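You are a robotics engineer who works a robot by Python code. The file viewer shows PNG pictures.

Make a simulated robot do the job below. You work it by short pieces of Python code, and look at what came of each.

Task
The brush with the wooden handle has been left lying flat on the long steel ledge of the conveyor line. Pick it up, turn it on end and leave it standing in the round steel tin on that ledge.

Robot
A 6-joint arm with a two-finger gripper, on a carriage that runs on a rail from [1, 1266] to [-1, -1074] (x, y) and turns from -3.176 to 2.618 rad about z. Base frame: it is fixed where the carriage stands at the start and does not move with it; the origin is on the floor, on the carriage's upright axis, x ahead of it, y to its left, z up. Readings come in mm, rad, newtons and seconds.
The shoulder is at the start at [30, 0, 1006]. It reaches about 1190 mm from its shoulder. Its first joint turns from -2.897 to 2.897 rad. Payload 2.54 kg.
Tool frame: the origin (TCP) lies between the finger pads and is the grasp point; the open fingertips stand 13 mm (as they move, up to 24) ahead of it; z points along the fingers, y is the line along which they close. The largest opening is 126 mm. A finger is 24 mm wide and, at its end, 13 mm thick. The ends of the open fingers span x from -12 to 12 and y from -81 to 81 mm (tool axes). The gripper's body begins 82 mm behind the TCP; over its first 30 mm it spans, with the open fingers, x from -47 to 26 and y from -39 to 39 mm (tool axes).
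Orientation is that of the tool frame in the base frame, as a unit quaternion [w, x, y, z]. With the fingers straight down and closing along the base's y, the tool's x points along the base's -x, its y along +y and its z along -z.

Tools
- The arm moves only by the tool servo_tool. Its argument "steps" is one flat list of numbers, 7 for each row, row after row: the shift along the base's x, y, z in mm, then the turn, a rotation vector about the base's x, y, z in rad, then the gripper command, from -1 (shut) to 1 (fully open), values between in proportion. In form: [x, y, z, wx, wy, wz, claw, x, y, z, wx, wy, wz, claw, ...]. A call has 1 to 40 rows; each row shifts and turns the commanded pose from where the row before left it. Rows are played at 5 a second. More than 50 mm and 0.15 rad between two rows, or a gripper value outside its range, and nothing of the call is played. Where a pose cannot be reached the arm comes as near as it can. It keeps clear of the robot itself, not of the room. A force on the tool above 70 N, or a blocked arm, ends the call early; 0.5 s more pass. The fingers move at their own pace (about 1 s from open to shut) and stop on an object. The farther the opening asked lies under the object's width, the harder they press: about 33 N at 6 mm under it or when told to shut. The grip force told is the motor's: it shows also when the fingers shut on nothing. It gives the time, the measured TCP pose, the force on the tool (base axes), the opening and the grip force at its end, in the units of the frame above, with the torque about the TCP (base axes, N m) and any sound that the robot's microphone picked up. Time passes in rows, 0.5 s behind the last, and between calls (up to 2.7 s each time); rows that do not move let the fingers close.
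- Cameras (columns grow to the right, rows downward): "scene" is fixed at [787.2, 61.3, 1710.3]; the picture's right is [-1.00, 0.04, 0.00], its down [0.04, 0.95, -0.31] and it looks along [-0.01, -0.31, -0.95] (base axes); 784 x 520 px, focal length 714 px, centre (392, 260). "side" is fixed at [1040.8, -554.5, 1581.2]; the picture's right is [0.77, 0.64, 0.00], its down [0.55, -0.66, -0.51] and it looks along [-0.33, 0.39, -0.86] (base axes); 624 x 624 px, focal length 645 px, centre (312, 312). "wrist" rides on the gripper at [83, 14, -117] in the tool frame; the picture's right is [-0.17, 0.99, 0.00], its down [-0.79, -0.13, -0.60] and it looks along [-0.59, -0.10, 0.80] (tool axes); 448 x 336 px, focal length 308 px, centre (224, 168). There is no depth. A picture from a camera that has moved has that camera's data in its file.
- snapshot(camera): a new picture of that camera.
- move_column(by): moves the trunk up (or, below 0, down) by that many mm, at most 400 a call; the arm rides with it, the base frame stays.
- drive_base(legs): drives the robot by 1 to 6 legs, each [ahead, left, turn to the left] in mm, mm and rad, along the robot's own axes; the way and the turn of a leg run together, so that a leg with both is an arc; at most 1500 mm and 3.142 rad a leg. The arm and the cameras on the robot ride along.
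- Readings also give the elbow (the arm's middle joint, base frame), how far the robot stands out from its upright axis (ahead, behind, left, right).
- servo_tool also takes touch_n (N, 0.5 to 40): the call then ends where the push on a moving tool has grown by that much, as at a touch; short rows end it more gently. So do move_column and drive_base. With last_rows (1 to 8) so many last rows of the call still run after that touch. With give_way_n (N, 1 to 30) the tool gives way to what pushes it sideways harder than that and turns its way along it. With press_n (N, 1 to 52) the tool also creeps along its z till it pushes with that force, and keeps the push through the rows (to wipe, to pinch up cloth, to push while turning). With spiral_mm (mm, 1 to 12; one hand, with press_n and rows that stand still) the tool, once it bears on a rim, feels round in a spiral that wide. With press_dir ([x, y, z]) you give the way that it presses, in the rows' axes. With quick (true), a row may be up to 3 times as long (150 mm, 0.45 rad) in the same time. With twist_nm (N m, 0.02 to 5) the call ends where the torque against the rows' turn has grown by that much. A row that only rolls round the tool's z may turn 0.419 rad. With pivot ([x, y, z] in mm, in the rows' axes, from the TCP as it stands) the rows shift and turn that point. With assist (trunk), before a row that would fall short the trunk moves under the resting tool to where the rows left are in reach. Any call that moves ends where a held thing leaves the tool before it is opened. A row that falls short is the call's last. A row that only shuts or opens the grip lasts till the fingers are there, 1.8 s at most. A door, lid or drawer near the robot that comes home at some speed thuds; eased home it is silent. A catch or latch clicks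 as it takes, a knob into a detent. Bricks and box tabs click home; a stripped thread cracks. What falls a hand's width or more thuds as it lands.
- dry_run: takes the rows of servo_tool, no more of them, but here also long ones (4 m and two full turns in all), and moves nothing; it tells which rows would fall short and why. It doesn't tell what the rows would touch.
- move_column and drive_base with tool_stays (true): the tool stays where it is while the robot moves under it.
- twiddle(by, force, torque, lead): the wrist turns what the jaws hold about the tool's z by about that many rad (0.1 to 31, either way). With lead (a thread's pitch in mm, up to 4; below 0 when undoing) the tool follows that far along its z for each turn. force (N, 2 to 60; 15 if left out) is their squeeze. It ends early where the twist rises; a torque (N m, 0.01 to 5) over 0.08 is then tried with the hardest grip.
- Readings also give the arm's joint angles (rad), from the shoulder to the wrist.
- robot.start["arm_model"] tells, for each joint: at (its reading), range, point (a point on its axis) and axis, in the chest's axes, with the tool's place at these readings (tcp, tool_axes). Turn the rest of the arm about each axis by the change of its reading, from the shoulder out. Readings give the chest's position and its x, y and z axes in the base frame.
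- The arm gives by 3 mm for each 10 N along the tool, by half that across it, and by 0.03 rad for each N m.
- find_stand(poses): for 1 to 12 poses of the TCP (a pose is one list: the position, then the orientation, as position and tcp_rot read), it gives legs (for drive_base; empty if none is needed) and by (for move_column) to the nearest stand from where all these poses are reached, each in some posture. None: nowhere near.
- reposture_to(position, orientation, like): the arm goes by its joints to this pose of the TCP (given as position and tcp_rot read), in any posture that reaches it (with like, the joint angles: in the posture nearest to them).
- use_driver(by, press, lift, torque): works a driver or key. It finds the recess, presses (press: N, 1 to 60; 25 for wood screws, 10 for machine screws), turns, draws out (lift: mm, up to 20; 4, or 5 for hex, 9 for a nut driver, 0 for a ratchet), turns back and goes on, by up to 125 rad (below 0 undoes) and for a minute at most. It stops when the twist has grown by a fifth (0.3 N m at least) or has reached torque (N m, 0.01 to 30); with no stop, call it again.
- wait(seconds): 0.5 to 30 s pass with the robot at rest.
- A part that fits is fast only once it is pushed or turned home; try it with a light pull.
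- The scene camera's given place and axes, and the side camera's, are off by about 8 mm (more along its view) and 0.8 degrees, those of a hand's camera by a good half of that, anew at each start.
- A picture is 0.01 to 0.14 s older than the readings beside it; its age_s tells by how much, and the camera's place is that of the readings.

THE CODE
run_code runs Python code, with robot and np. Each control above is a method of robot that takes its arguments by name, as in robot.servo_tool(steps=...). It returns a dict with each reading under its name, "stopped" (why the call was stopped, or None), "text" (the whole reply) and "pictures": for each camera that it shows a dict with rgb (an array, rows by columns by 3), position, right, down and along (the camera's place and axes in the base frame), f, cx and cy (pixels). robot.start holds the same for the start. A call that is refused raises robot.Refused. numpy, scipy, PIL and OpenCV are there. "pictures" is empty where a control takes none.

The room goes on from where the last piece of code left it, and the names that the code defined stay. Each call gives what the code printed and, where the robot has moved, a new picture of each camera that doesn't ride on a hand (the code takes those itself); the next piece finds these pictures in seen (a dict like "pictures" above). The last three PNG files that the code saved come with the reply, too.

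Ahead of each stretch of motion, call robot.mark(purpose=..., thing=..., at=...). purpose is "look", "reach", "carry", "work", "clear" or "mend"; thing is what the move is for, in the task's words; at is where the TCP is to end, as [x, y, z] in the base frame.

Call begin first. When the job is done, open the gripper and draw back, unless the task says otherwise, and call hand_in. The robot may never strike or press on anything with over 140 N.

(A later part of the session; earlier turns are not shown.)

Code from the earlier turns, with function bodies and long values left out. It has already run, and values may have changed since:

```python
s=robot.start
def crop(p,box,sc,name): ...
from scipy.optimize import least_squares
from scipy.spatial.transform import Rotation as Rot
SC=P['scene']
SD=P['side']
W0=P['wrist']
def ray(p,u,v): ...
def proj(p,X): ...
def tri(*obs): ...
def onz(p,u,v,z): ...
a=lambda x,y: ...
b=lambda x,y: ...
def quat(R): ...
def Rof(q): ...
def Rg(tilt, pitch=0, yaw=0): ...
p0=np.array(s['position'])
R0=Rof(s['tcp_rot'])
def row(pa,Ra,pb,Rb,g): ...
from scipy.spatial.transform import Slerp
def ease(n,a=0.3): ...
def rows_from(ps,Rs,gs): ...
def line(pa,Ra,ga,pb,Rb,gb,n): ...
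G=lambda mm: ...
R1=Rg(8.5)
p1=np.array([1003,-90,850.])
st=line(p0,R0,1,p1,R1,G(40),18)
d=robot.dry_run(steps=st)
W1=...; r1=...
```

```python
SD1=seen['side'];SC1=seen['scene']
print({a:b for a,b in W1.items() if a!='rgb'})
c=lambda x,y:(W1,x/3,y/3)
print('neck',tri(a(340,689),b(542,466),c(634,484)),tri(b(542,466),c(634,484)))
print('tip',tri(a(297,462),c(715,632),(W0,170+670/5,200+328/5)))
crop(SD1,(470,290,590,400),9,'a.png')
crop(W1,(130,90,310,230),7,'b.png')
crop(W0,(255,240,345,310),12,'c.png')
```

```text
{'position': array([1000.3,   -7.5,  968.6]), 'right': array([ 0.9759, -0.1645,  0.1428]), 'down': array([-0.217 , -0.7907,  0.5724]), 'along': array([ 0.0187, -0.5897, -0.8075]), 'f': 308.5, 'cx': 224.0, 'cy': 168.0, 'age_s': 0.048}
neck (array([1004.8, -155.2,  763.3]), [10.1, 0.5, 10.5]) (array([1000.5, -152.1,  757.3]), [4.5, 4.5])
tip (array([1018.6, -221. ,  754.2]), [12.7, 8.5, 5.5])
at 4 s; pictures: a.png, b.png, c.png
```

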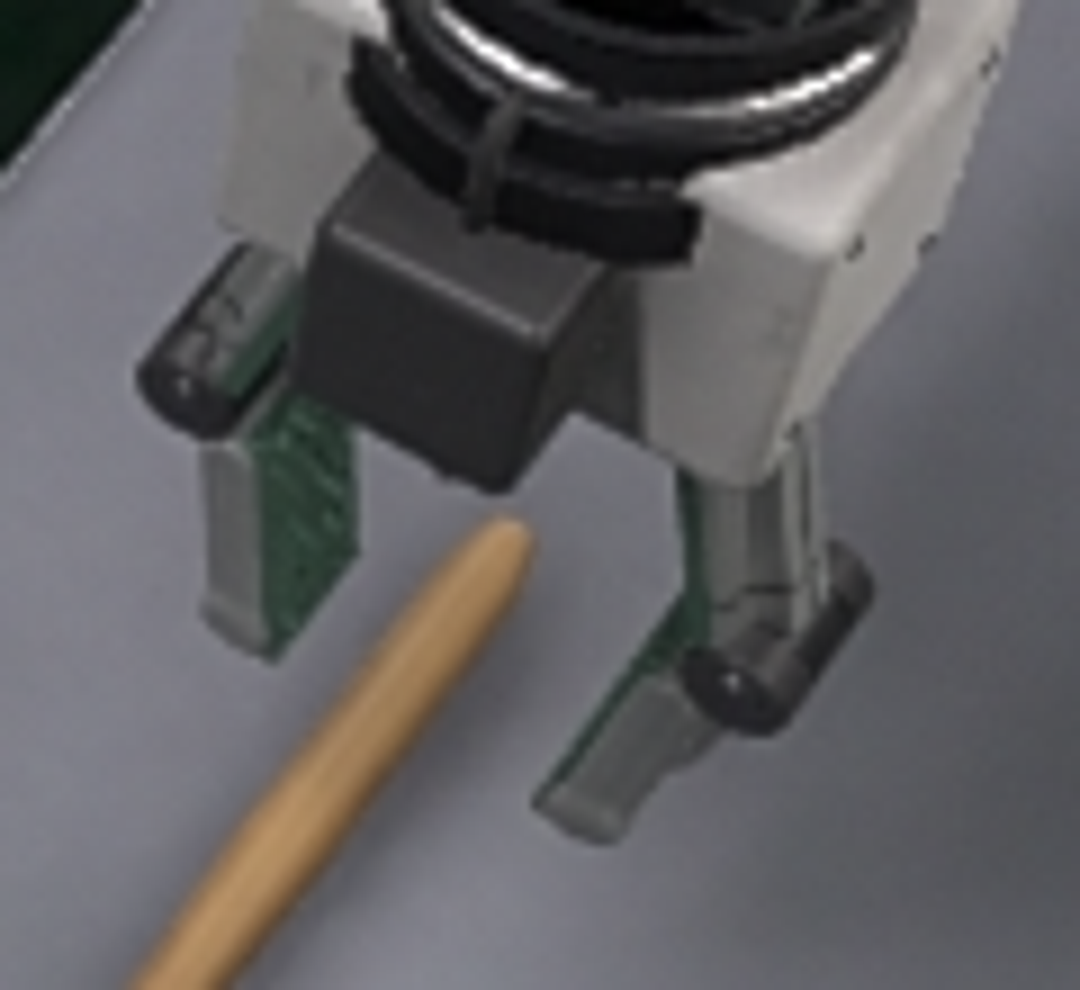

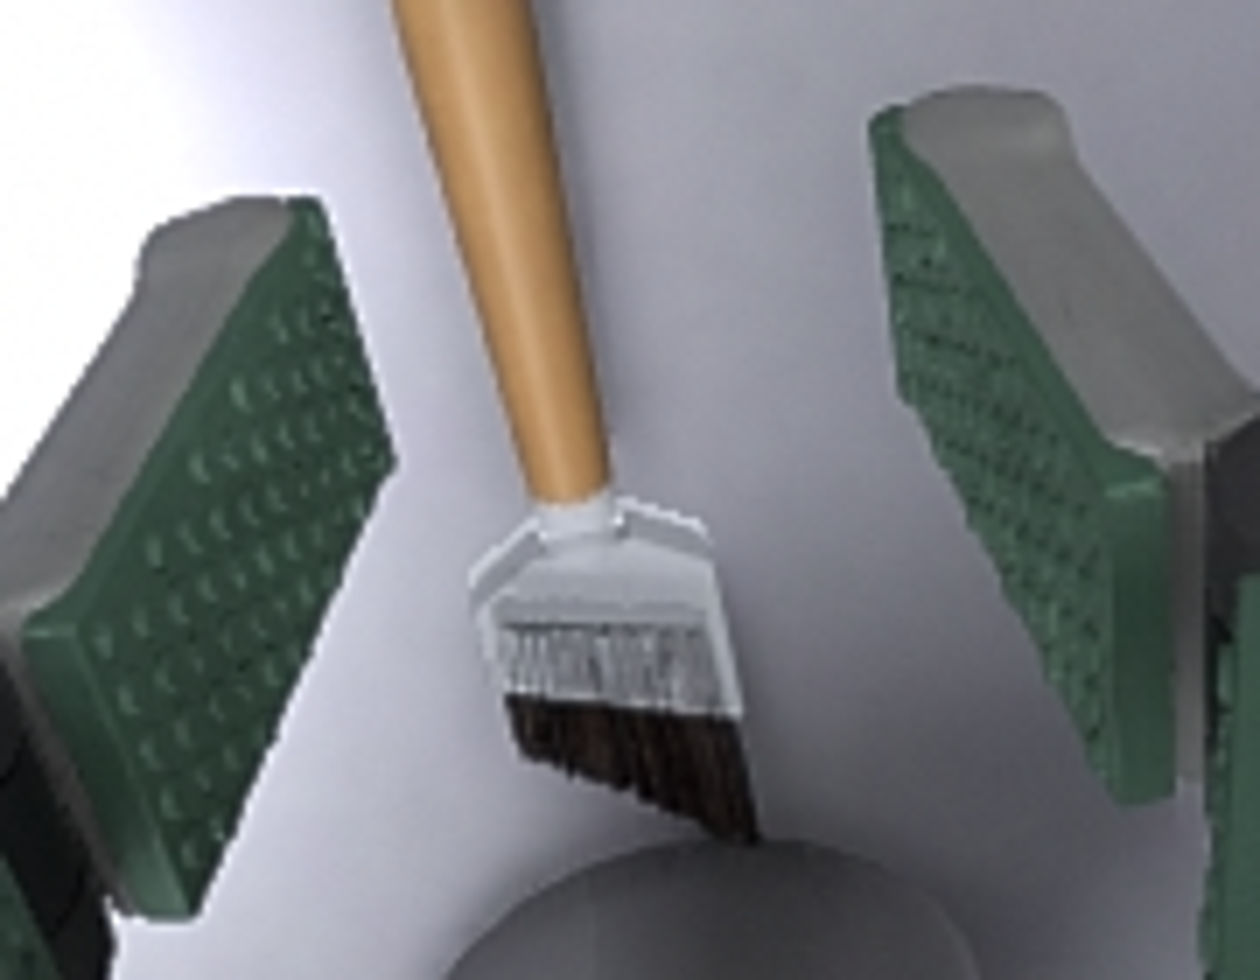

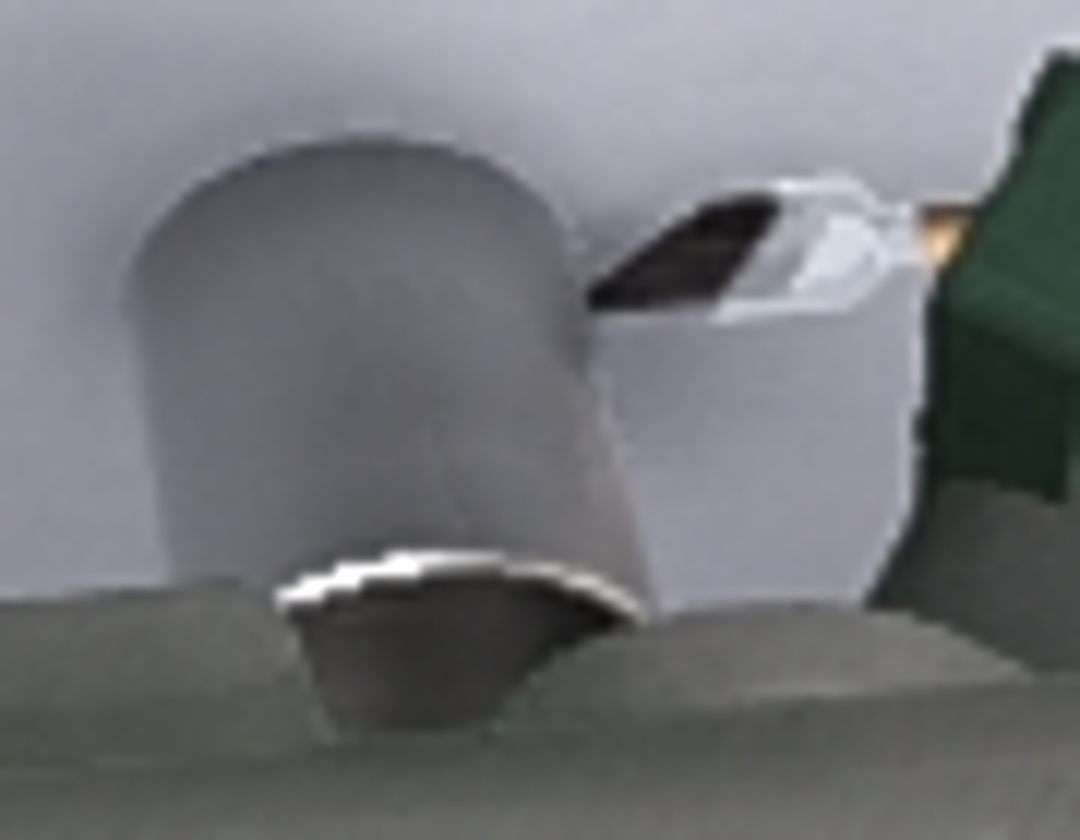

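```python
from scipy.ndimage import map_coordinates, gaussian_filter
def edgepts(p,A,B,n=6,w=4):
    g=gaussian_filter(np.asarray(p['rgb']).astype(float).mean(2),0.6)
    A=np.array(A,float);B=np.array(B,float);t=(B-A)/np.linalg.norm(B-A);nn=np.array([-t[1],t[0]]);out=[]
    for k in np.linspace(.08,.92,n):
        q=A+(B-A)*k; o=np.arange(-w,w+.01,.1)
        pr=np.mean([map_coordinates(g,[(q+j*t)[1]+o*nn[1]-.5,(q+j*t)[0]+o*nn[0]-.5],order=3) for j in range(-3,4)],0)
        i=np.argmax(abs(np.gradient(pr))); out.append(q+o[i]*nn)
    return np.array(out)
CAM={'sc':SC,'sd':SD,'w0':W0,'w1':W1}
lines=[('front','sc',edgepts(SC,(294,260),(296.5,520),w=3)),('back','sc',edgepts(SC,(118,180),(103,425))),('end','sc',edgepts(SC,(125,131),(285,124))),
('front','sd',edgepts(SD,(276,547),(624,124))),('back','sd',edgepts(SD,(490,624),(624,415))),('end','sd',edgepts(SD,(276,547),(361,624),w=3)),
('front','w1',edgepts(W1,(0,15),(91.7,182.7))),('back','w1',edgepts(W1,(402.7,0),(357,275))),
('front','w0',edgepts(W0,(187.5,242.7),(355,225.3),w=2.5)),('end','w0',edgepts(W0,(187.5,242.7),(205,294.5),w=2.5))]
A_=lambda x,y:(150+x/5,190+y/5);B_=lambda x,y:(390+x/6,335+y/6);C_=lambda x,y:(130+x/7,90+y/7);D_=lambda x,y:(255+x/12,240+y/12);E_=lambda x,y:(470+x/9,290+y/9)
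pts={'end':[('sc',A_(328,1164)),('sd',B_(822,82))],
'neck':[('sc',A_(340,689)),('sd',B_(542,468)),('w1',C_(570,497)),('w0',D_(920,235))],
'tip':[('sc',A_(298,462)),('w1',C_(755,843)),('w0',D_(588,300))],
'f1':[('sc',A_(293,555)),('w1',C_(738,718)),('w0',D_(715,303))],
'f2':[('sc',A_(393,594)),('w1',C_(504,695)),('w0',D_(782,200))]}
rim=[('sc',A_(*q)) for q in [(285,70),(110,250),(250,381),(440,205),(165,118),(392,335),(398,112),(150,340)]]+[('sd',B_(*q)) for q in [(320,498),(557,730),(365,907),(131,680),(490,565),(200,848),(190,555),(500,853)]]
base=[('sc',A_(*q)) for q in [(499,315),(480,380),(430,435),(370,463)]]+[('sd',B_(*q)) for q in [(80,820),(110,915),(190,995),(300,1024),(400,990)]]+[('w1',C_(*q)) for q in [(445,975),(520,905),(620,858),(740,840),(850,862),(930,910)]]+[('w0',D_(*q)) for q in [(140,250),(230,168),(360,135),(480,160),(550,225)]]
p1m=np.array([1002.9,-90.5,850.6]);R1m=Rof(r1['tcp_rot'])
fing=[('w1',1,-1,C_(322,200)),('w1',-1,-1,C_(397,462)),('w1',1,1,C_(868,120)),('w1',-1,1,C_(899,395)),('sd',-1,-1,E_(275,660)),('sd',1,-1,E_(358,552)),('sd',-1,1,E_(533,803))]
fing0=[('w0',1,-1,(222/3,80+187/3)),('w0',-1,-1,(280/3,80+275/3)),('w0',1,1,(1095/3,80+60/3)),('sd',-1,1,(590/5,565/5)),('sc',-1,-1,(68/5,150/5))]
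def adj(p,e):
    M=np.array([p['right'],p['down'],p['along']]).T; M2=M@Rot.from_rotvec(e[3:]).as_matrix()
    q=dict(p);q['position']=np.array(p['position'])+M@e[:3];q['right'],q['down'],q['along']=M2.T;return q
names=list(pts)
def cams(x): return {'sc':adj(SC,x[0:6]),'sd':adj(SD,x[6:12]),'w0':adj(W0,x[12:18]),'w1':adj(W1,x[12:18])}
def dline(p,uv,X1,X2):
    a1,a2=proj(p,X1),proj(p,X2);t=(a2-a1)/np.linalg.norm(a2-a1);return (np.array(uv)-a1)@np.array([-t[1],t[0]])
def dcirc(p,uv,cx,cy,z,r):
    X=onz(p,*uv,z);an=np.arctan2(X[1]-cy,X[0]-cx)
    f=lambda t:np.array([cx+r*np.cos(t),cy+r*np.sin(t),z]);return dline(p,uv,f(an-.01),f(an+.01))
def res(x):
    C=cams(x);zt,xf,xb,ye,yaw,cx,cy,zr,rr,rb,fw,fo,fz,fo0,fz0=x[18:33];X=x[33:].reshape(-1,3);r=[]
    r+=list(x[0:6]/[5,5,9,.009,.009,.009])+list(x[6:12]/[5,5,9,.009,.009,.009])+list(x[12:18]/[3,3,4,.005,.005,.005])
    for n,cn,uv in lines:
        if n=='end': X1,X2=[xf,ye,zt],[xf+200,ye+200*yaw,zt]
        else:
            xx=xf if n=='front' else xb; X1,X2=[xx+400*yaw,-400,zt],[xx+100*yaw,-100,zt]
        r+=list(dline(C[cn],uv,X1,X2)/1.0)
    for i,n in enumerate(names):
        for cn,uv in pts[n]: r+=list((proj(C[cn],X[i])-uv)/0.9)
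    r+=[dcirc(C[cn],uv,cx,cy,zr,rr)/.7 for cn,uv in rim]+[dcirc(C[cn],uv,cx,cy,zt+1,rb)/.9 for cn,uv in base]
    for cn,sx,sy,uv in fing: r+=list((proj(C[cn],p1m+R1m@[sx*fw,sy*fo,fz])-uv)/.7)
    for cn,sx,sy,uv in fing0: r+=list((proj(C[cn],p0+R0@[sx*fw,sy*fo0,fz0])-uv)/1.5)
    r+=[(fw-11.5)/1,(fo-19.5)/1,(fz-22)/3,(fo0-63)/2,(fz0-13)/1.5]
    return np.array(r)
x0=np.r_[np.zeros(18),760,910,1150,-465,0,1009,-263,850,40,39,11,19.5,22,63,13,[1007,-34,770],[1007,-158,770],[1020,-220,765],[1020,-200,765],[995,-190,765]]
sol=least_squares(res,x0,x_scale='jac',loss='soft_l1');x=sol.x
sd=np.sqrt(np.diag(np.linalg.inv(sol.jac.T@sol.jac)))
np.set_printoptions(suppress=True,precision=3,linewidth=150)
print(x[:18].reshape(3,6))
for n,v,e in zip('zt,xf,xb,ye,yaw,cx,cy,zr,rr,rb,fw,fo,fz,fo0,fz0'.split(','),x[18:33],sd[18:33]):print(n,round(v,3),round(e,3))
print(dict(zip(names,x[33:].reshape(-1,3))),sd[33:])
print(res(x).round(1))
```

```text
[[ 3.841  2.176 -0.221 -0.012  0.012  0.018]
 [-1.9   -2.552  2.072  0.007  0.002  0.003]
 [ 1.077  0.905 -1.645 -0.006  0.008 -0.   ]]
zt 758.515 2.027
xf 899.845 0.736
xb 1147.91 0.95
ye -455.555 1.256
yaw -0.004 0.003
cx 998.715 0.585
cy -255.263 0.668
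zr 843.557 2.096
rr 42.147 0.343
rb 41.197 0.531
fw 11.874 0.234
fo 20.279 0.258
fz 24.051 1.654
fo0 71.982 1.095
fz0 12.753 1.36
{'end': array([999.611, -25.039, 768.253]), 'neck': array([ 998.913, -150.332,  764.835]), 'tip': array([1012.21 , -214.497,  761.894]), 'f1': array([1012.726, -188.507,  765.367]), 'f2': array([ 985.119, -176.523,  765.061])} [1.092 1.313 3.301 0.674 0.84  2.236 0.884 1.981 2.914 0.909 1.373 2.646 0.803 1.377 2.713]
[  0.8   0.4  -0.   -1.3   1.3   2.   -0.4  -0.5   0.2   0.8   0.2   0.4   0.4   0.3  -0.4  -1.2   1.6  -0.1  -0.1  -0.4  -0.3   0.2   0.1   0.2
  -0.    0.2   0.1   0.1   0.    0.2   0.2  -0.    0.    0.2   0.2  -0.2   0.3   0.1  -0.2  -0.1   0.    0.1  -0.2  -0.1  -0.1  -0.1   0.1   0.3
  -0.1  -0.1  -0.2  -0.2  -0.2  -0.2  -0.2  -0.1   0.1   0.2   0.1   0.2  -0.5  -0.2  -0.    0.1   0.3   0.3  -0.1  -0.2  -0.2  -0.1  -0.1  -0.2
   0.3   0.2   0.2   0.1   0.1   0.1   0.2  -0.1   0.3   0.1  -0.    0.   -0.8  -0.1   0.2  -0.2   0.2   0.4  -0.4   0.7  -0.4   0.1  -1.7   0.4
  -0.7  -0.2  -0.6  -0.2  -0.2   0.4  -0.3  -0.7  -0.4  -0.5  -0.1   0.9   0.3   0.2   0.1   0.    0.2   1.6   0.4   0.9  -0.2  -0.3  -1.   -0.8
   0.7   0.9  -2.   -1.4   0.5  -0.2  -0.5  -0.1   0.2  -0.1   0.2   0.5   0.6   0.4   0.2   0.2   0.1  -0.6  -0.4  -0.3  -0.2  -0.   -0.7  -1.2
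  -0.2   0.4  -0.3  -0.1  -0.3   0.1  -0.3  -0.5   0.3   0.1   0.4  -0.5  -0.1  -0.1   1.2   0.2   1.1   4.5   1.1  -0.7   1.4   1.1 416.    0.3
   0.4   0.8   0.7   4.5  -0.2]
at 4 s; pictures: none, as the robot has not moved
```

```python
fing0=[('w0',1,-1,(222/3,80+187/3)),('w0',1,1,(1095/3,80+60/3)),('sd',-1,1,(590/5,565/5)),('sc',-1,-1,(630+68/5,150/5))]
def res2(x):
    r=res(x); r[-2]=(x[31]-69)/3; return r
sol=least_squares(res2,x,x_scale='jac',loss='soft_l1');x=sol.x
sd=np.sqrt(np.diag(np.linalg.inv(sol.jac.T@sol.jac)))
print(x[:18].reshape(3,6))
for n,v,e in zip('zt,xf,xb,ye,yaw,cx,cy,zr,rr,rb,fw,fo,fz,fo0,fz0'.split(','),x[18:33],sd[18:33]):print(n,round(v,3),round(e,3))
print(dict(zip(names,x[33:].reshape(-1,3))))
print(res2(x)[-30:].round(1))
CAL=x.copy();C=cams(x);zt=x[18]
def handle(p,rows,z,cols):
    im=np.asarray(p['rgb']).astype(float); m=(im[...,0]-im[...,2])/(im[...,0]+im[...,2]+1)
    for v in rows:
        i=np.where(m[v,cols[0]:cols[1]]>0.13)[0]+cols[0]
        if len(i)<2: continue
        L,R_=onz(p,i[0],v+.5,z),onz(p,i[-1]+1,v+.5,z)
        print(v,((L+R_)/2).round(1),round(abs(L[0]-R_[0]),1))
handle(C['w1'],range(2,160,14),zt+7,(150,230))
handle(C['sc'],range(332,422,10),zt+7,(200,235))
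```

```text
[[ 3.613  1.052  7.018 -0.013  0.01   0.014]
 [-0.342 -1.587  4.165  0.007  0.001  0.001]
 [ 0.771  0.46  -0.233 -0.007  0.01  -0.   ]]
zt 757.82 2.053
xf 900.127 0.642
xb 1147.384 0.884
ye -454.652 0.976
yaw -0.002 0.003
cx 999.22 0.54
cy -254.905 0.592
zr 843.454 2.077
rr 41.916 0.308
rb 40.722 0.475
fw 11.87 0.22
fo 20.135 0.234
fz 24.284 1.686
fo0 70.86 0.938
fz0 12.34 1.468
{'end': array([999.297, -26.129, 769.435]), 'neck': array([ 999.088, -150.271,  764.845]), 'tip': array([1012.483, -214.301,  761.698]), 'f1': array([1012.912, -188.344,  765.259]), 'f2': array([ 985.437, -176.397,  765.005])}
[-0.  -0.6 -0.8 -0.2  0.2 -0.3  0.1 -0.1 -0.1 -0.2 -0.3  0.4  0.1  0.5 -0.5 -0.3 -0.1  1.5  0.5  0.7 -0.2  0.4  0.3 -0.2  0.4  0.4  0.6  0.8  0.6
 -0.4]
2 [999.3 -34.9 764.8] 12.5
16 [999.2 -42.4 764.8] 12.8
30 [999.4 -50.4 764.8] 12.6
44 [999.3 -58.8 764.8] 12.9
58 [999.5 -67.6 764.8] 12.6
72 [999.4 -76.9 764.8] 13.0
86 [999.3 -86.8 764.8] 13.3
100 [999.5 -97.2 764.8] 13.0
114 [ 999.4 -108.3  764.8] 12.0
128 [ 999.3 -120.   764.8] 10.9
142 [ 999.5 -132.6  764.8] 10.5
156 [ 999.3 -145.9  764.8] 9.3
332 [ 999.1 -144.3  764.8] 10.6
342 [ 999.6 -130.9  764.8] 11.9
352 [ 999.3 -117.5  764.8] 11.9
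362 [ 999.8 -104.2  764.8] 13.1
372 [999.6 -91.  764.8] 13.1
382 [999.4 -78.  764.8] 13.0
392 [999.8 -65.1 764.8] 14.3
402 [999.6 -52.2 764.8] 14.2
412 [1000.1  -39.5  764.8] 12.9
at 4 s; pictures: none, as the robot has not moved
```

```python
R2=Rg(6); p2=np.array([997.3,-86,797.])
st=line(p1,R1,G(40),p2,R2,G(31),6)
d=robot.dry_run(steps=st+[0,0,-15,0,0,0,G(31)]); print(d['text'])
if 'every row' in d['text']:
    robot.mark(purpose='reach',thing='brush with the wooden handle',at=[997.3,-86,785])
    r2=robot.servo_tool(steps=st); print(r2['text'])
    sn=robot.snapshot(camera='wrist');W2=sn['pictures']['wrist']
    print({a:b for a,b in W2.items() if a!='rgb'})
    crop(W2,(0,0,448,336),3,'c.png')
    crop(W2,(170,180,300,300),8,'b.png')
    crop(robot.snapshot(camera='side')['pictures']['side'],(450,320,570,440),8,'a.png')
```

```text
rows 6 max step 11.2 0.009
every row is in reach
t: 5.7
position: [998.1, -88.1, 798.4]
tcp_rot: [0.038, 0.706, 0.706, 0.039]
wrist_force: [0.4, -0.8, -0.5]
ft_torque: [0.01, -0.02, -0.01]
opening: 30.2
grasp_force: 0.1
joint angles: [0.093, 1.372, 0.0, 1.721, 0.01, 1.463, 1.478]
elbow: [465.7, -39.3, 1092.7]
joints allow a turn about the tool's z of: [1.396, -4.363]
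trunk travel left (down, up): [-226.0, 264.0]
robot x, y, heading: [-5.3, 0.6, -0.001]
stands out: [1042.0, 238.0, 1496.0, 1305.0]
chest position: [0.5, 0.2, 1005.4]
chest axes: [[1.0, 0.0, 0.0001], [0.0, 1.0, 0.0], [-0.0001, 0.0, 1.0]]
{'position': array([998.1,  -3.5, 916.1]), 'right': array([ 0.98 , -0.165,  0.108]), 'down': array([-0.197, -0.791,  0.579]), 'along': array([-0.01 , -0.589, -0.808]), 'f': 308.5, 'cx': 224.0, 'cy': 168.0, 'age_s': 0.036}
at 6 s; pictures: scene, side, c.png, b.png, a.png
```

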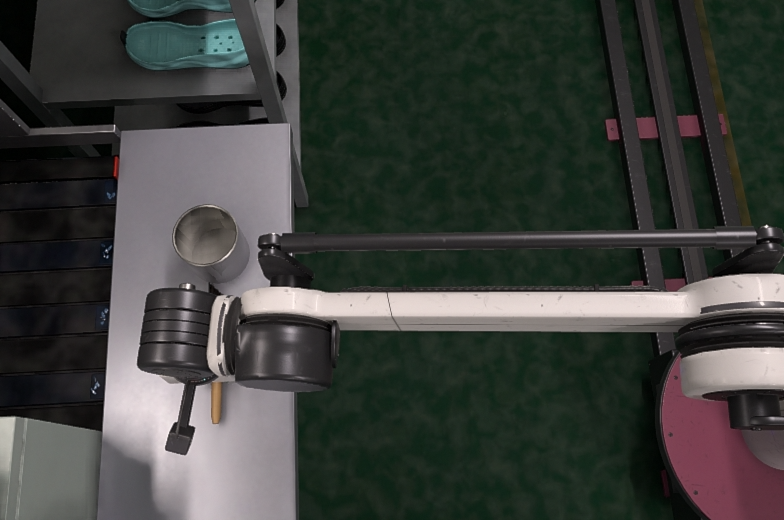

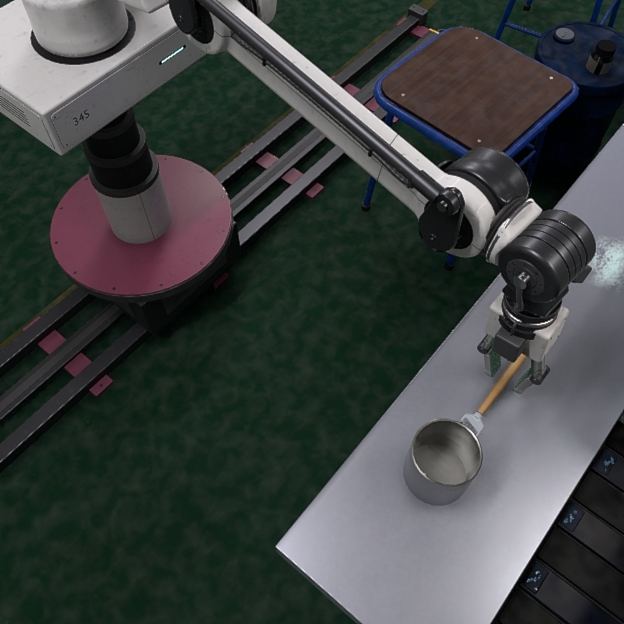

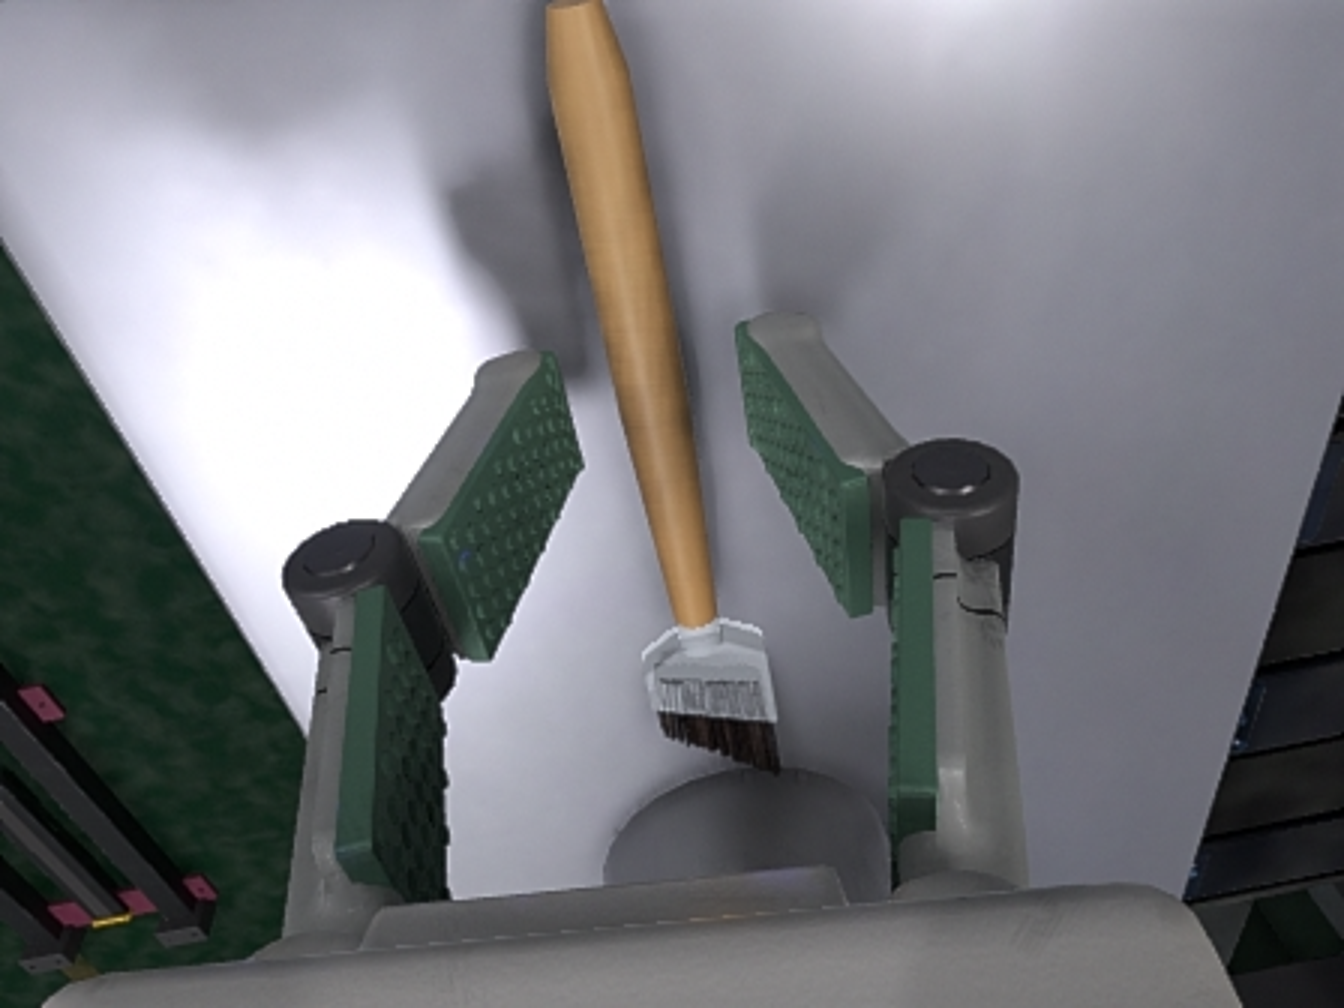

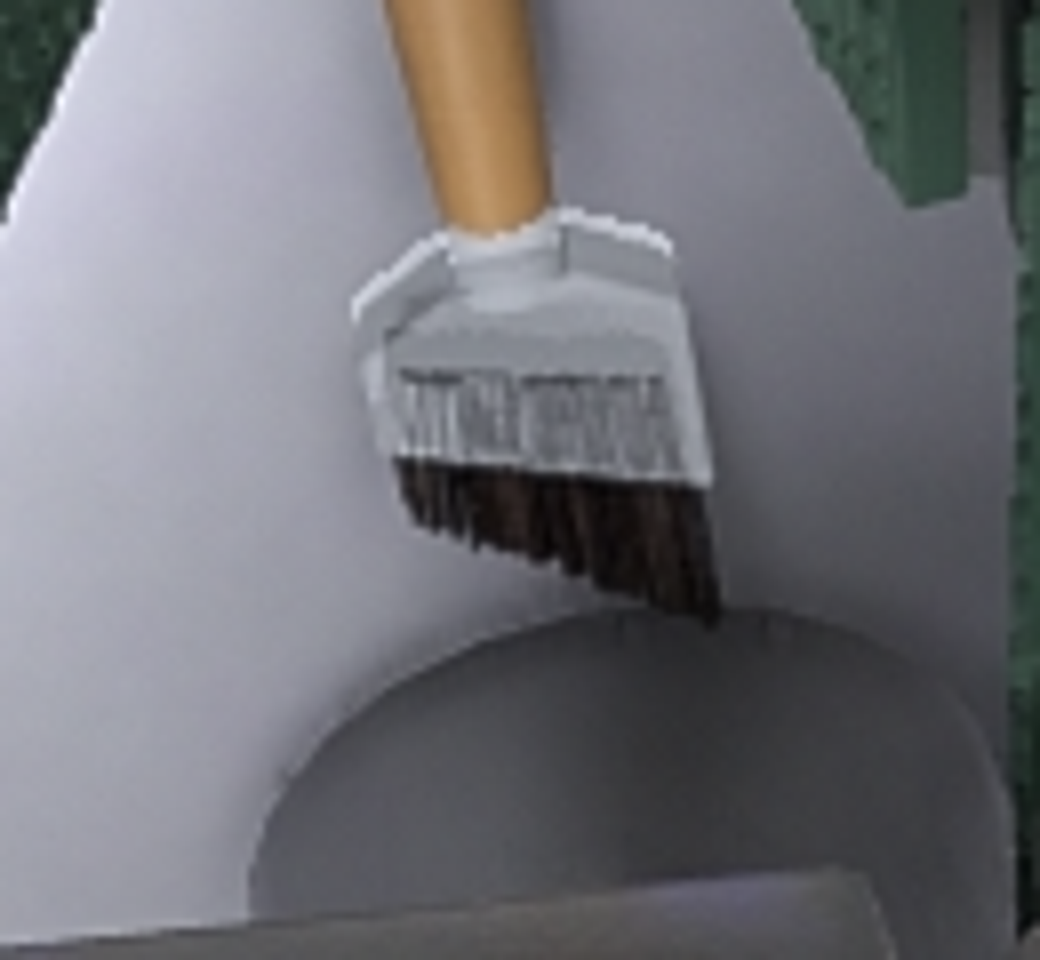

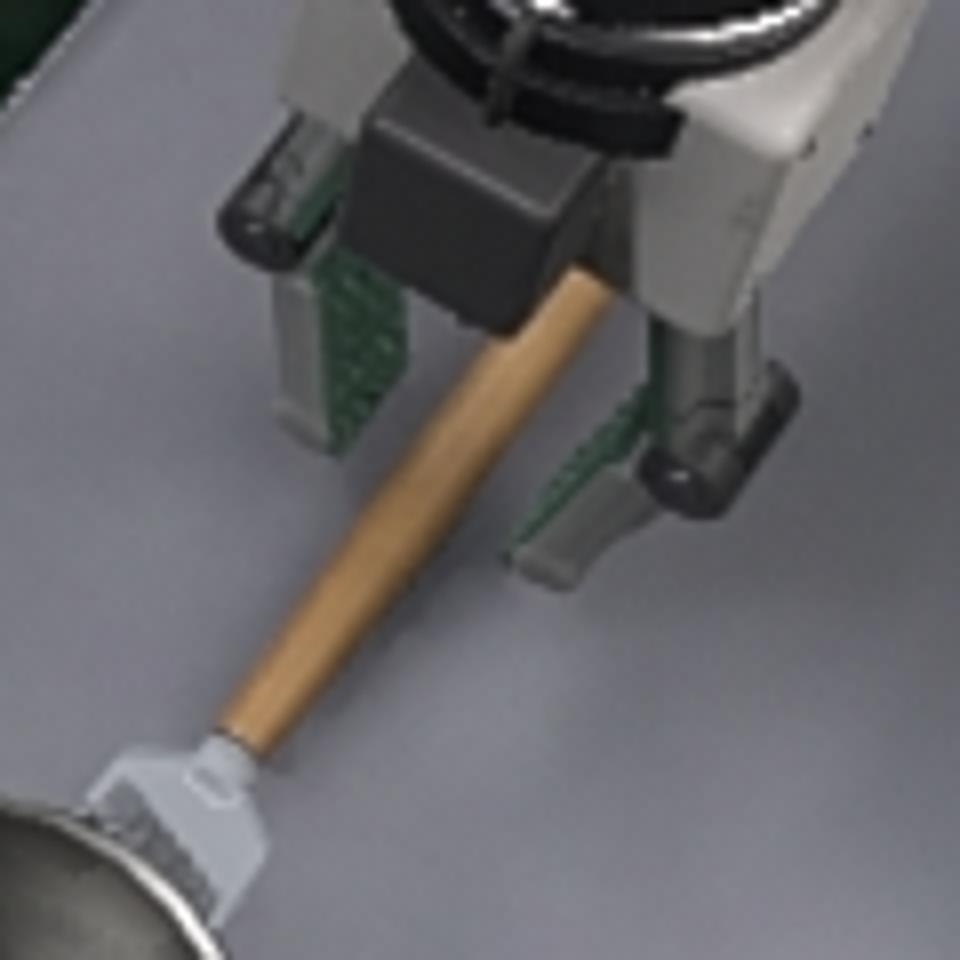

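```python
w2=adj(W2,CAL[12:18]);w1=C['w1'];F_=lambda x,y:(170+x/8,180+y/8)
print('neck',tri((w1,*C_(570,497)),(w2,*F_(497,224))))
print('tip',tri((w1,*C_(755,843)),(w2,*F_(716,625))))
print('f1',tri((w1,*C_(738,718)),(w2,*F_(708,490))))
print('f2',tri((w1,*C_(504,695)),(w2,*F_(393,458))))
fe=edgepts(W2,(0,80),(101,245));be=edgepts(W2,(447,135),(396,295),w=2.5)
for z in (754,756,758,760,762): print(z,[np.mean([onz(p,*q,z)[0] for q in e]).round(1) for p,e in ((w2,fe),(w1,lines[6][2]),(w2,be),(w1,lines[7][2]))])
handle(w2,range(30,200,28),765,(170,250))
H_=lambda x,y:(450+x/8,320+y/8)
print(tri((w2,584/3,465/3),(C['sd'],*H_(337,457))),tri((w2,750/3,445/3),(C['sd'],*H_(503,555))),tri((w2,552/3,352/3),(C['sd'],*H_(408,362))))
```

```text
neck (array([ 998.6, -148.3,  767.7]), [0.3, 0.3])
tip (array([1012.2, -211.8,  764.2]), [0.4, 0.4])
f1 (array([1012.8, -185.3,  769. ]), [0.3, 0.3])
f2 (array([ 985.3, -175.7,  766.3]), [0.4, 0.4])
754 [np.float64(897.3), np.float64(898.2), np.float64(1149.6), np.float64(1149.7)]
756 [np.float64(898.6), np.float64(899.2), np.float64(1147.8), np.float64(1148.3)]
758 [np.float64(899.8), np.float64(900.1), np.float64(1145.9), np.float64(1146.9)]
760 [np.float64(901.1), np.float64(901.1), np.float64(1144.1), np.float64(1145.6)]
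762 [np.float64(902.3), np.float64(902.0), np.float64(1142.2), np.float64(1144.2)]
30 [998.7 -36.5 765. ] 12.6
58 [998.6 -49.3 765. ] 12.8
86 [998.6 -63.6 765. ] 13.0
114 [998.8 -79.7 765. ] 12.7
142 [998.7 -97.8 765. ] 13.0
170 [ 998.9 -118.5  765. ] 11.5
198 [ 998.5 -142.1  765. ] 9.7
(array([984.3, -97.8, 772.7]), [0.5, 0.5]) (array([1015.4,  -98.1,  776.6]), [1.0, 1.0]) (array([984.1, -74.1, 772.6]), [0.7, 0.7])
at 6 s; pictures: none, as the robot has not moved
```

```python
robot.mark(purpose='reach',thing='brush with the wooden handle',at=[996.4,-86,785])
g=G(31)
r3=robot.servo_tool(steps=[-.4,0,-4.5,0,0,0,g, -.3,0,-4,0,0,0,g, -.2,0,-2.3,0,0,0,g, 0,0,-1.2,0,0,0,g],touch_n=3)
print(r3['text'],r3['stopped'])
if r3['stopped'] is None and abs(r3['wrist_force'][2])<3:
    r4=robot.servo_tool(steps=[0,0,0,0,0,0,-1]); print(r4['text'])
W3=robot.snapshot(camera='wrist')['pictures']['wrist']
crop(W3,(0,0,448,336),3,'c.png')
crop(robot.snapshot(camera='side')['pictures']['side'],(450,320,570,440),8,'a.png')
```

```text
t: 6.9
position: [996.3, -87.3, 786.4]
tcp_rot: [0.038, 0.706, 0.706, 0.039]
wrist_force: [-1.0, -0.2, 0.6]
ft_torque: [-0.02, 0.03, 0.02]
opening: 30.4
grasp_force: 0.6
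joint angles: [0.093, 1.375, 0.0, 1.745, 0.01, 1.463, 1.478]
elbow: [467.2, -41.4, 1091.9]
joints allow a turn about the tool's z of: [1.396, -4.363]
trunk travel left (down, up): [-226.0, 264.0]
robot x, y, heading: [-5.3, 0.6, -0.001]
stands out: [1040.0, 238.0, 1496.0, 1305.0]
chest position: [0.6, 0.2, 1005.4]
chest axes: [[1.0, 0.0, 0.0], [0.0, 1.0, 0.0], [0.0, 0.0, 1.0]] None
t: 7.6
position: [996.2, -86.6, 785.1]
tcp_rot: [0.038, 0.706, 0.706, 0.039]
wrist_force: [0.5, 1.0, -0.3]
mean force: [0.05, -0.38, 0.62]
ft_torque: [0.0, 0.02, 0.03]
opening: 11.8
grasp_force: 33.2
joint angles: [0.093, 1.377, 0.0, 1.747, 0.009, 1.463, 1.478]
elbow: [467.2, -41.4, 1091.9]
joints allow a turn about the tool's z of: [1.396, -4.363]
trunk travel left (down, up): [-226.0, 264.0]
robot x, y, heading: [-5.3, 0.6, -0.001]
stands out: [1035.0, 238.0, 1496.0, 1305.0]
chest position: [0.6, 0.2, 1005.4]
chest axes: [[1.0, 0.0, 0.0], [0.0, 1.0, 0.0], [0.0, 0.0, 1.0]]
at 8 s; pictures: scene, side, c.png, a.png
```

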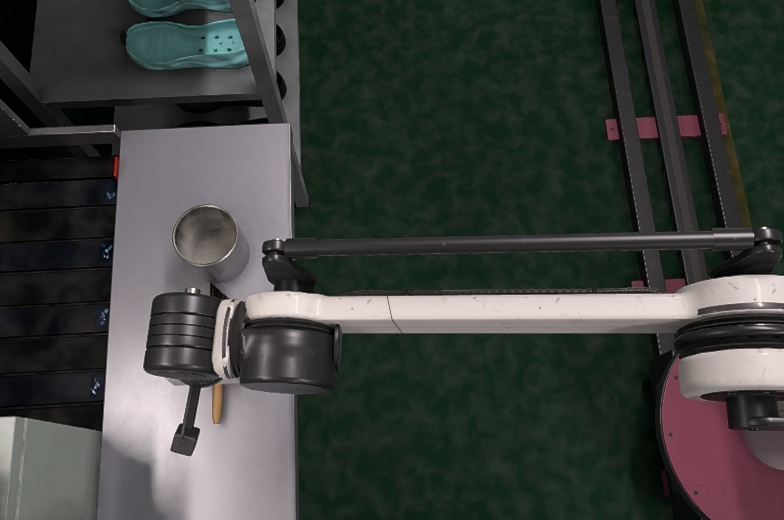

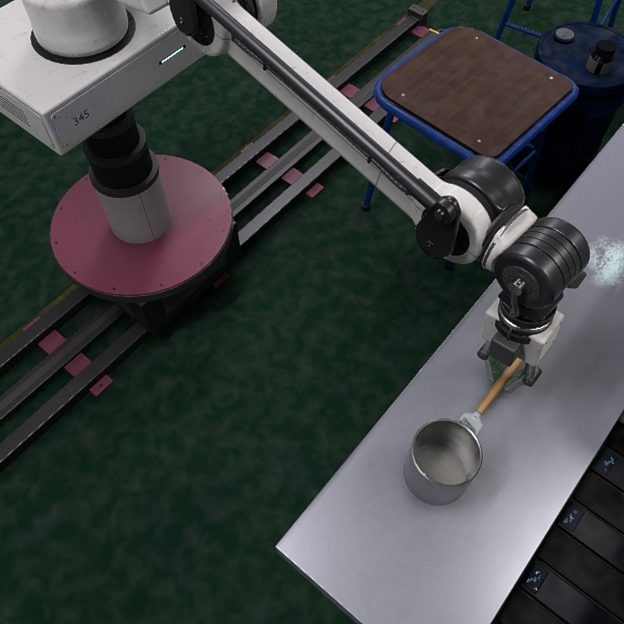

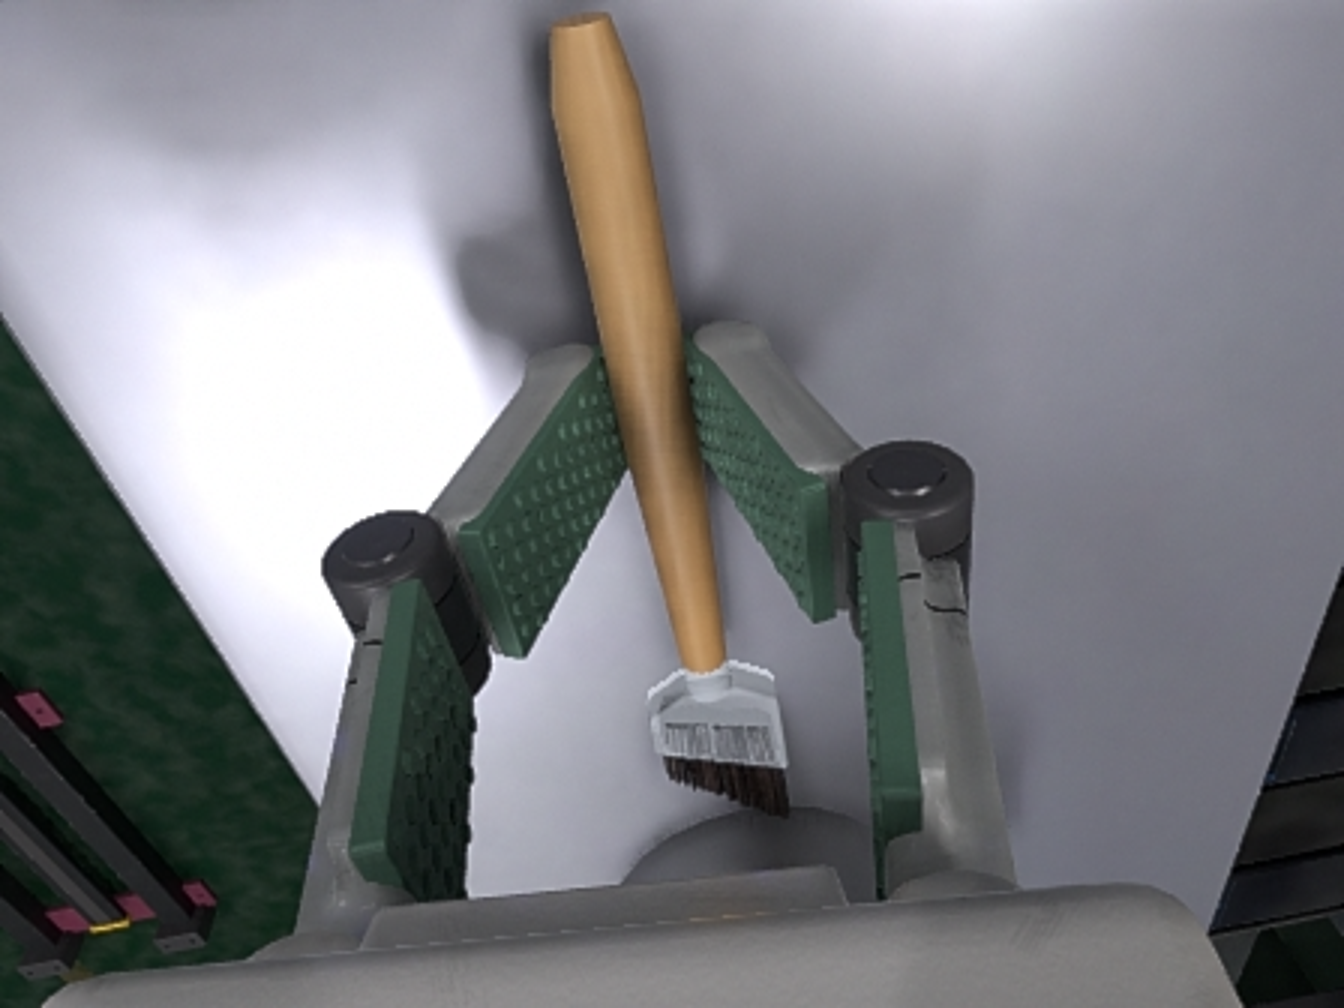

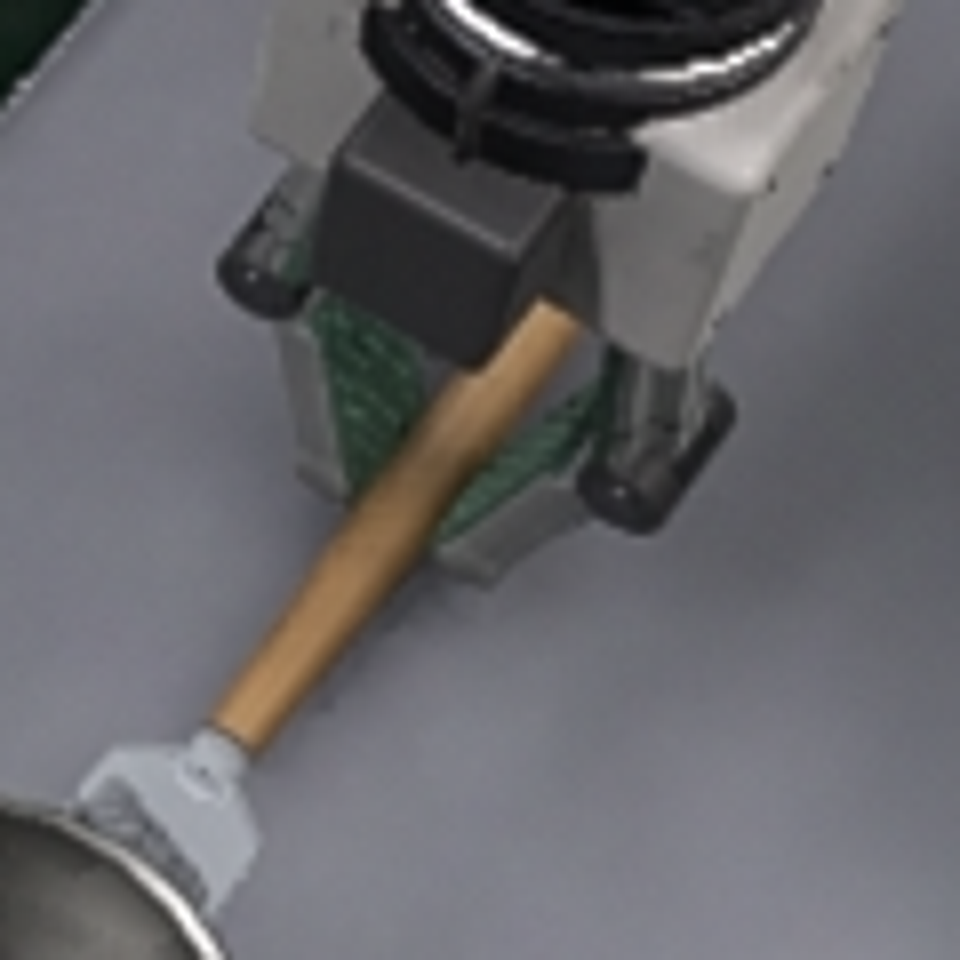

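```python
TIN=np.array([999.0,-254.5]);ZR=843.5;ZT=758.5
for q in [(285,84),(125,245),(250,369),(432,205),(175,127)]: print(round(np.linalg.norm(onz(C['sc'],*A_(*q),ZR)[:2]-TIN),1),end=' ')
for q in [(320,516),(540,730),(365,893),(143,690),(480,578)]: print(round(np.linalg.norm(onz(C['sd'],*B_(*q),ZR)[:2]-TIN),1),end=' ')
pg=p2+[-.9,0,-12];Rgr=R2
tipT=np.array([-127,13,21.])
# brush outline in the tool frame
BR=np.array([[-127,13,21],[-103,-13,21],[-90,-15,21],[-75,-15,21],[-75,15,21],[-100,15,21]]+[[xx,sy*(5 if xx<-45 else 6.5),20] for xx in range(-63,62,8) for sy in(-1,1)],float)
def Rup(az,lean):
    z=np.array([np.cos(np.radians(az)),np.sin(np.radians(az)),0]);xx=np.array([0,0,1.]);R=np.array([xx,np.cross(z,xx),z]).T
    return R@Rot.from_euler('z',-lean,degrees=True).as_matrix()
AZ=25;yh=Rup(AZ,0)[:,1]
Ra=Rup(AZ,5);tipA=np.r_[TIN,ZR+25]+14*yh
n=22;u=ease(n)
B0=pg+Rgr@tipT;B1=B0+[-5,28,60];B2=np.array([990,-175,905.]);B3=tipA
sl=Slerp([0,1],Rot.from_matrix([Rgr,Ra]))
ps=[];Rs=[]
for k in u:
    tp=(1-k)**3*B0+3*k*(1-k)**2*B1+3*k*k*(1-k)*B2+k**3*B3
    kk=np.clip(k*k/(k+.15)*1.15,0,1);R=sl(kk).as_matrix();p=tp-R@tipT;ps.append(p);Rs.append(R)
    X=p+BR@R.T;dr=np.linalg.norm(X[:,:2]-TIN,axis=1)-42
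    cl=np.hypot(np.maximum(dr,0),np.maximum(X[:,2]-ZR,0)).min();w=p-236*R[:,2]
    print(p.round(0),tp.round(0),'clear',cl.round(1),'wrist',w.round(0),np.hypot(w[0]-30,w[1]).round(0))
stc=rows_from(ps,Rs,[-1]*len(ps));pa=ps[-1]
print(robot.dry_run(steps=stc)['text'])
```

```text
38.5 38.5 38.6 39.5 38.7 37.6 38.5 38.9 39.1 38.8 [996. -86. 785.] [1012. -213.  765.] clear 1.3 wrist [ 972.  -86. 1020.] 946.0
[996. -85. 786.] [1011. -212.  767.] clear 1.9 wrist [ 972.  -86. 1021.] 945.0
[996. -84. 791.] [1011. -211.  770.] clear 3.4 wrist [ 971.  -85. 1025.] 945.0
[997. -82. 799.] [1011. -208.  776.] clear 5.7 wrist [ 968.  -87. 1033.] 942.0
[998. -79. 812.] [1010. -205.  784.] clear 8.6 wrist [ 964.  -93. 1045.] 938.0
[1000.  -77.  828.] [1009. -202.  794.] clear 11.7 wrist [ 956. -103. 1059.] 932.0
[1001.  -76.  847.] [1007. -199.  805.] clear 14.6 wrist [ 947. -117. 1073.] 924.0
[1003.  -77.  867.] [1006. -196.  815.] clear 16.9 wrist [ 935. -132. 1086.] 915.0
[1004.  -80.  886.] [1004. -194.  826.] clear 18.5 wrist [ 923. -149. 1097.] 905.0
[1004.  -85.  906.] [1003. -193.  836.] clear 19.2 wrist [ 909. -167. 1105.] 895.0
[1004.  -91.  924.] [1002. -194.  845.] clear 18.9 wrist [ 894. -185. 1111.] 884.0
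[1003. -100.  941.] [1001. -195.  853.] clear 20.0 wrist [ 879. -204. 1113.] 873.0
[1001. -110.  956.] [1000. -198.  861.] clear 22.7 wrist [ 863. -223. 1112.] 863.0
[ 999. -123.  970.] [ 999. -201.  867.] clear 25.9 wrist [ 848. -241. 1107.] 853.0
[ 996. -138.  981.] [ 999. -207.  872.] clear 29.0 wrist [ 832. -259. 1100.] 843.0
[ 993. -154.  990.] [ 999. -213.  875.] clear 32.0 wrist [ 817. -277. 1088.] 835.0
[ 990. -172.  997.] [ 999. -222.  877.] clear 33.9 wrist [ 803. -295. 1074.] 828.0
[ 986. -192. 1000.] [1000. -232.  878.] clear 34.1 wrist [ 790. -311. 1057.] 822.0
[ 983. -211. 1001.] [1001. -242.  876.] clear 32.7 wrist [ 780. -326. 1038.] 818.0
[ 980. -229.  999.] [1003. -252.  874.] clear 30.3 wrist [ 772. -338. 1021.] 815.0
[ 978. -242.  997.] [1004. -260.  871.] clear 27.7 wrist [ 766. -347. 1007.] 814.0
[ 976. -251.  995.] [1005. -265.  869.] clear 25.7 wrist [ 763. -352.  997.] 813.0
[ 976. -254.  994.] [1005. -267.  868.] clear 25.0 wrist [ 762. -354.  994.] 813.0
rows 22 max step 20.2 0.115
every row is in reach
at 8 s; pictures: scene, side
```

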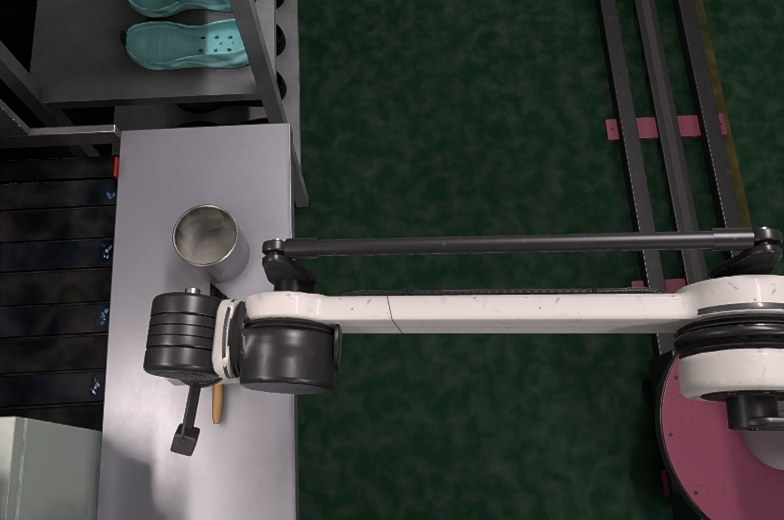

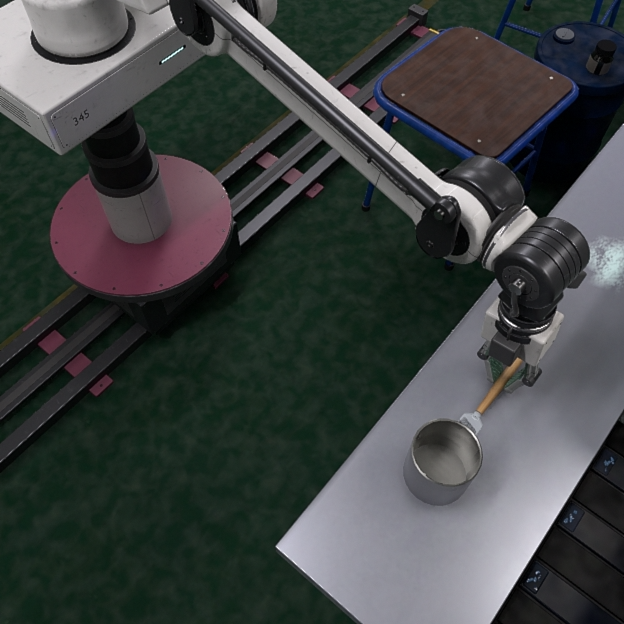

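```python
robot.mark(purpose='carry',thing='brush with the wooden handle',at=pa.round(1).tolist())
r5=robot.servo_tool(steps=stc);print(r5['text'],r5['stopped'])
def look(sdbox=(400,330,560,520),scbox=(130,160,290,300)):
    W=robot.snapshot(camera='wrist')['pictures']['wrist'];S=robot.snapshot(camera='side')['pictures']['side'];T=robot.snapshot(camera='scene')['pictures']['scene']
    crop(W,(0,0,448,336),3,'c.png');crop(S,sdbox,6,'a.png');crop(T,scbox,6,'b.png');return W,S,T
W4,S4,T4=look()
```

```text
t: 12.4
position: [976.0, -256.4, 992.8]
tcp_rot: [-0.122, 0.683, 0.182, 0.696]
wrist_force: [0.2, -0.5, -1.1]
ft_torque: [-0.04, 0.0, 0.07]
opening: 11.8
grasp_force: 32.8
joint angles: [0.45, 1.023, 0.0, 2.204, 1.569, 0.888, 1.484]
elbow: [372.6, -167.3, 1239.3]
joints allow a turn about the tool's z of: [1.396, -4.363]
trunk travel left (down, up): [-226.0, 264.0]
robot x, y, heading: [-5.3, 0.6, -0.001]
stands out: [1006.0, 238.0, 1496.0, 1305.0]
chest position: [0.6, 0.1, 1005.4]
chest axes: [[1.0, 0.0, 0.0], [0.0, 1.0, 0.0001], [0.0, -0.0001, 1.0]] None
at 12 s; pictures: scene, side, c.png, a.png, b.png
```

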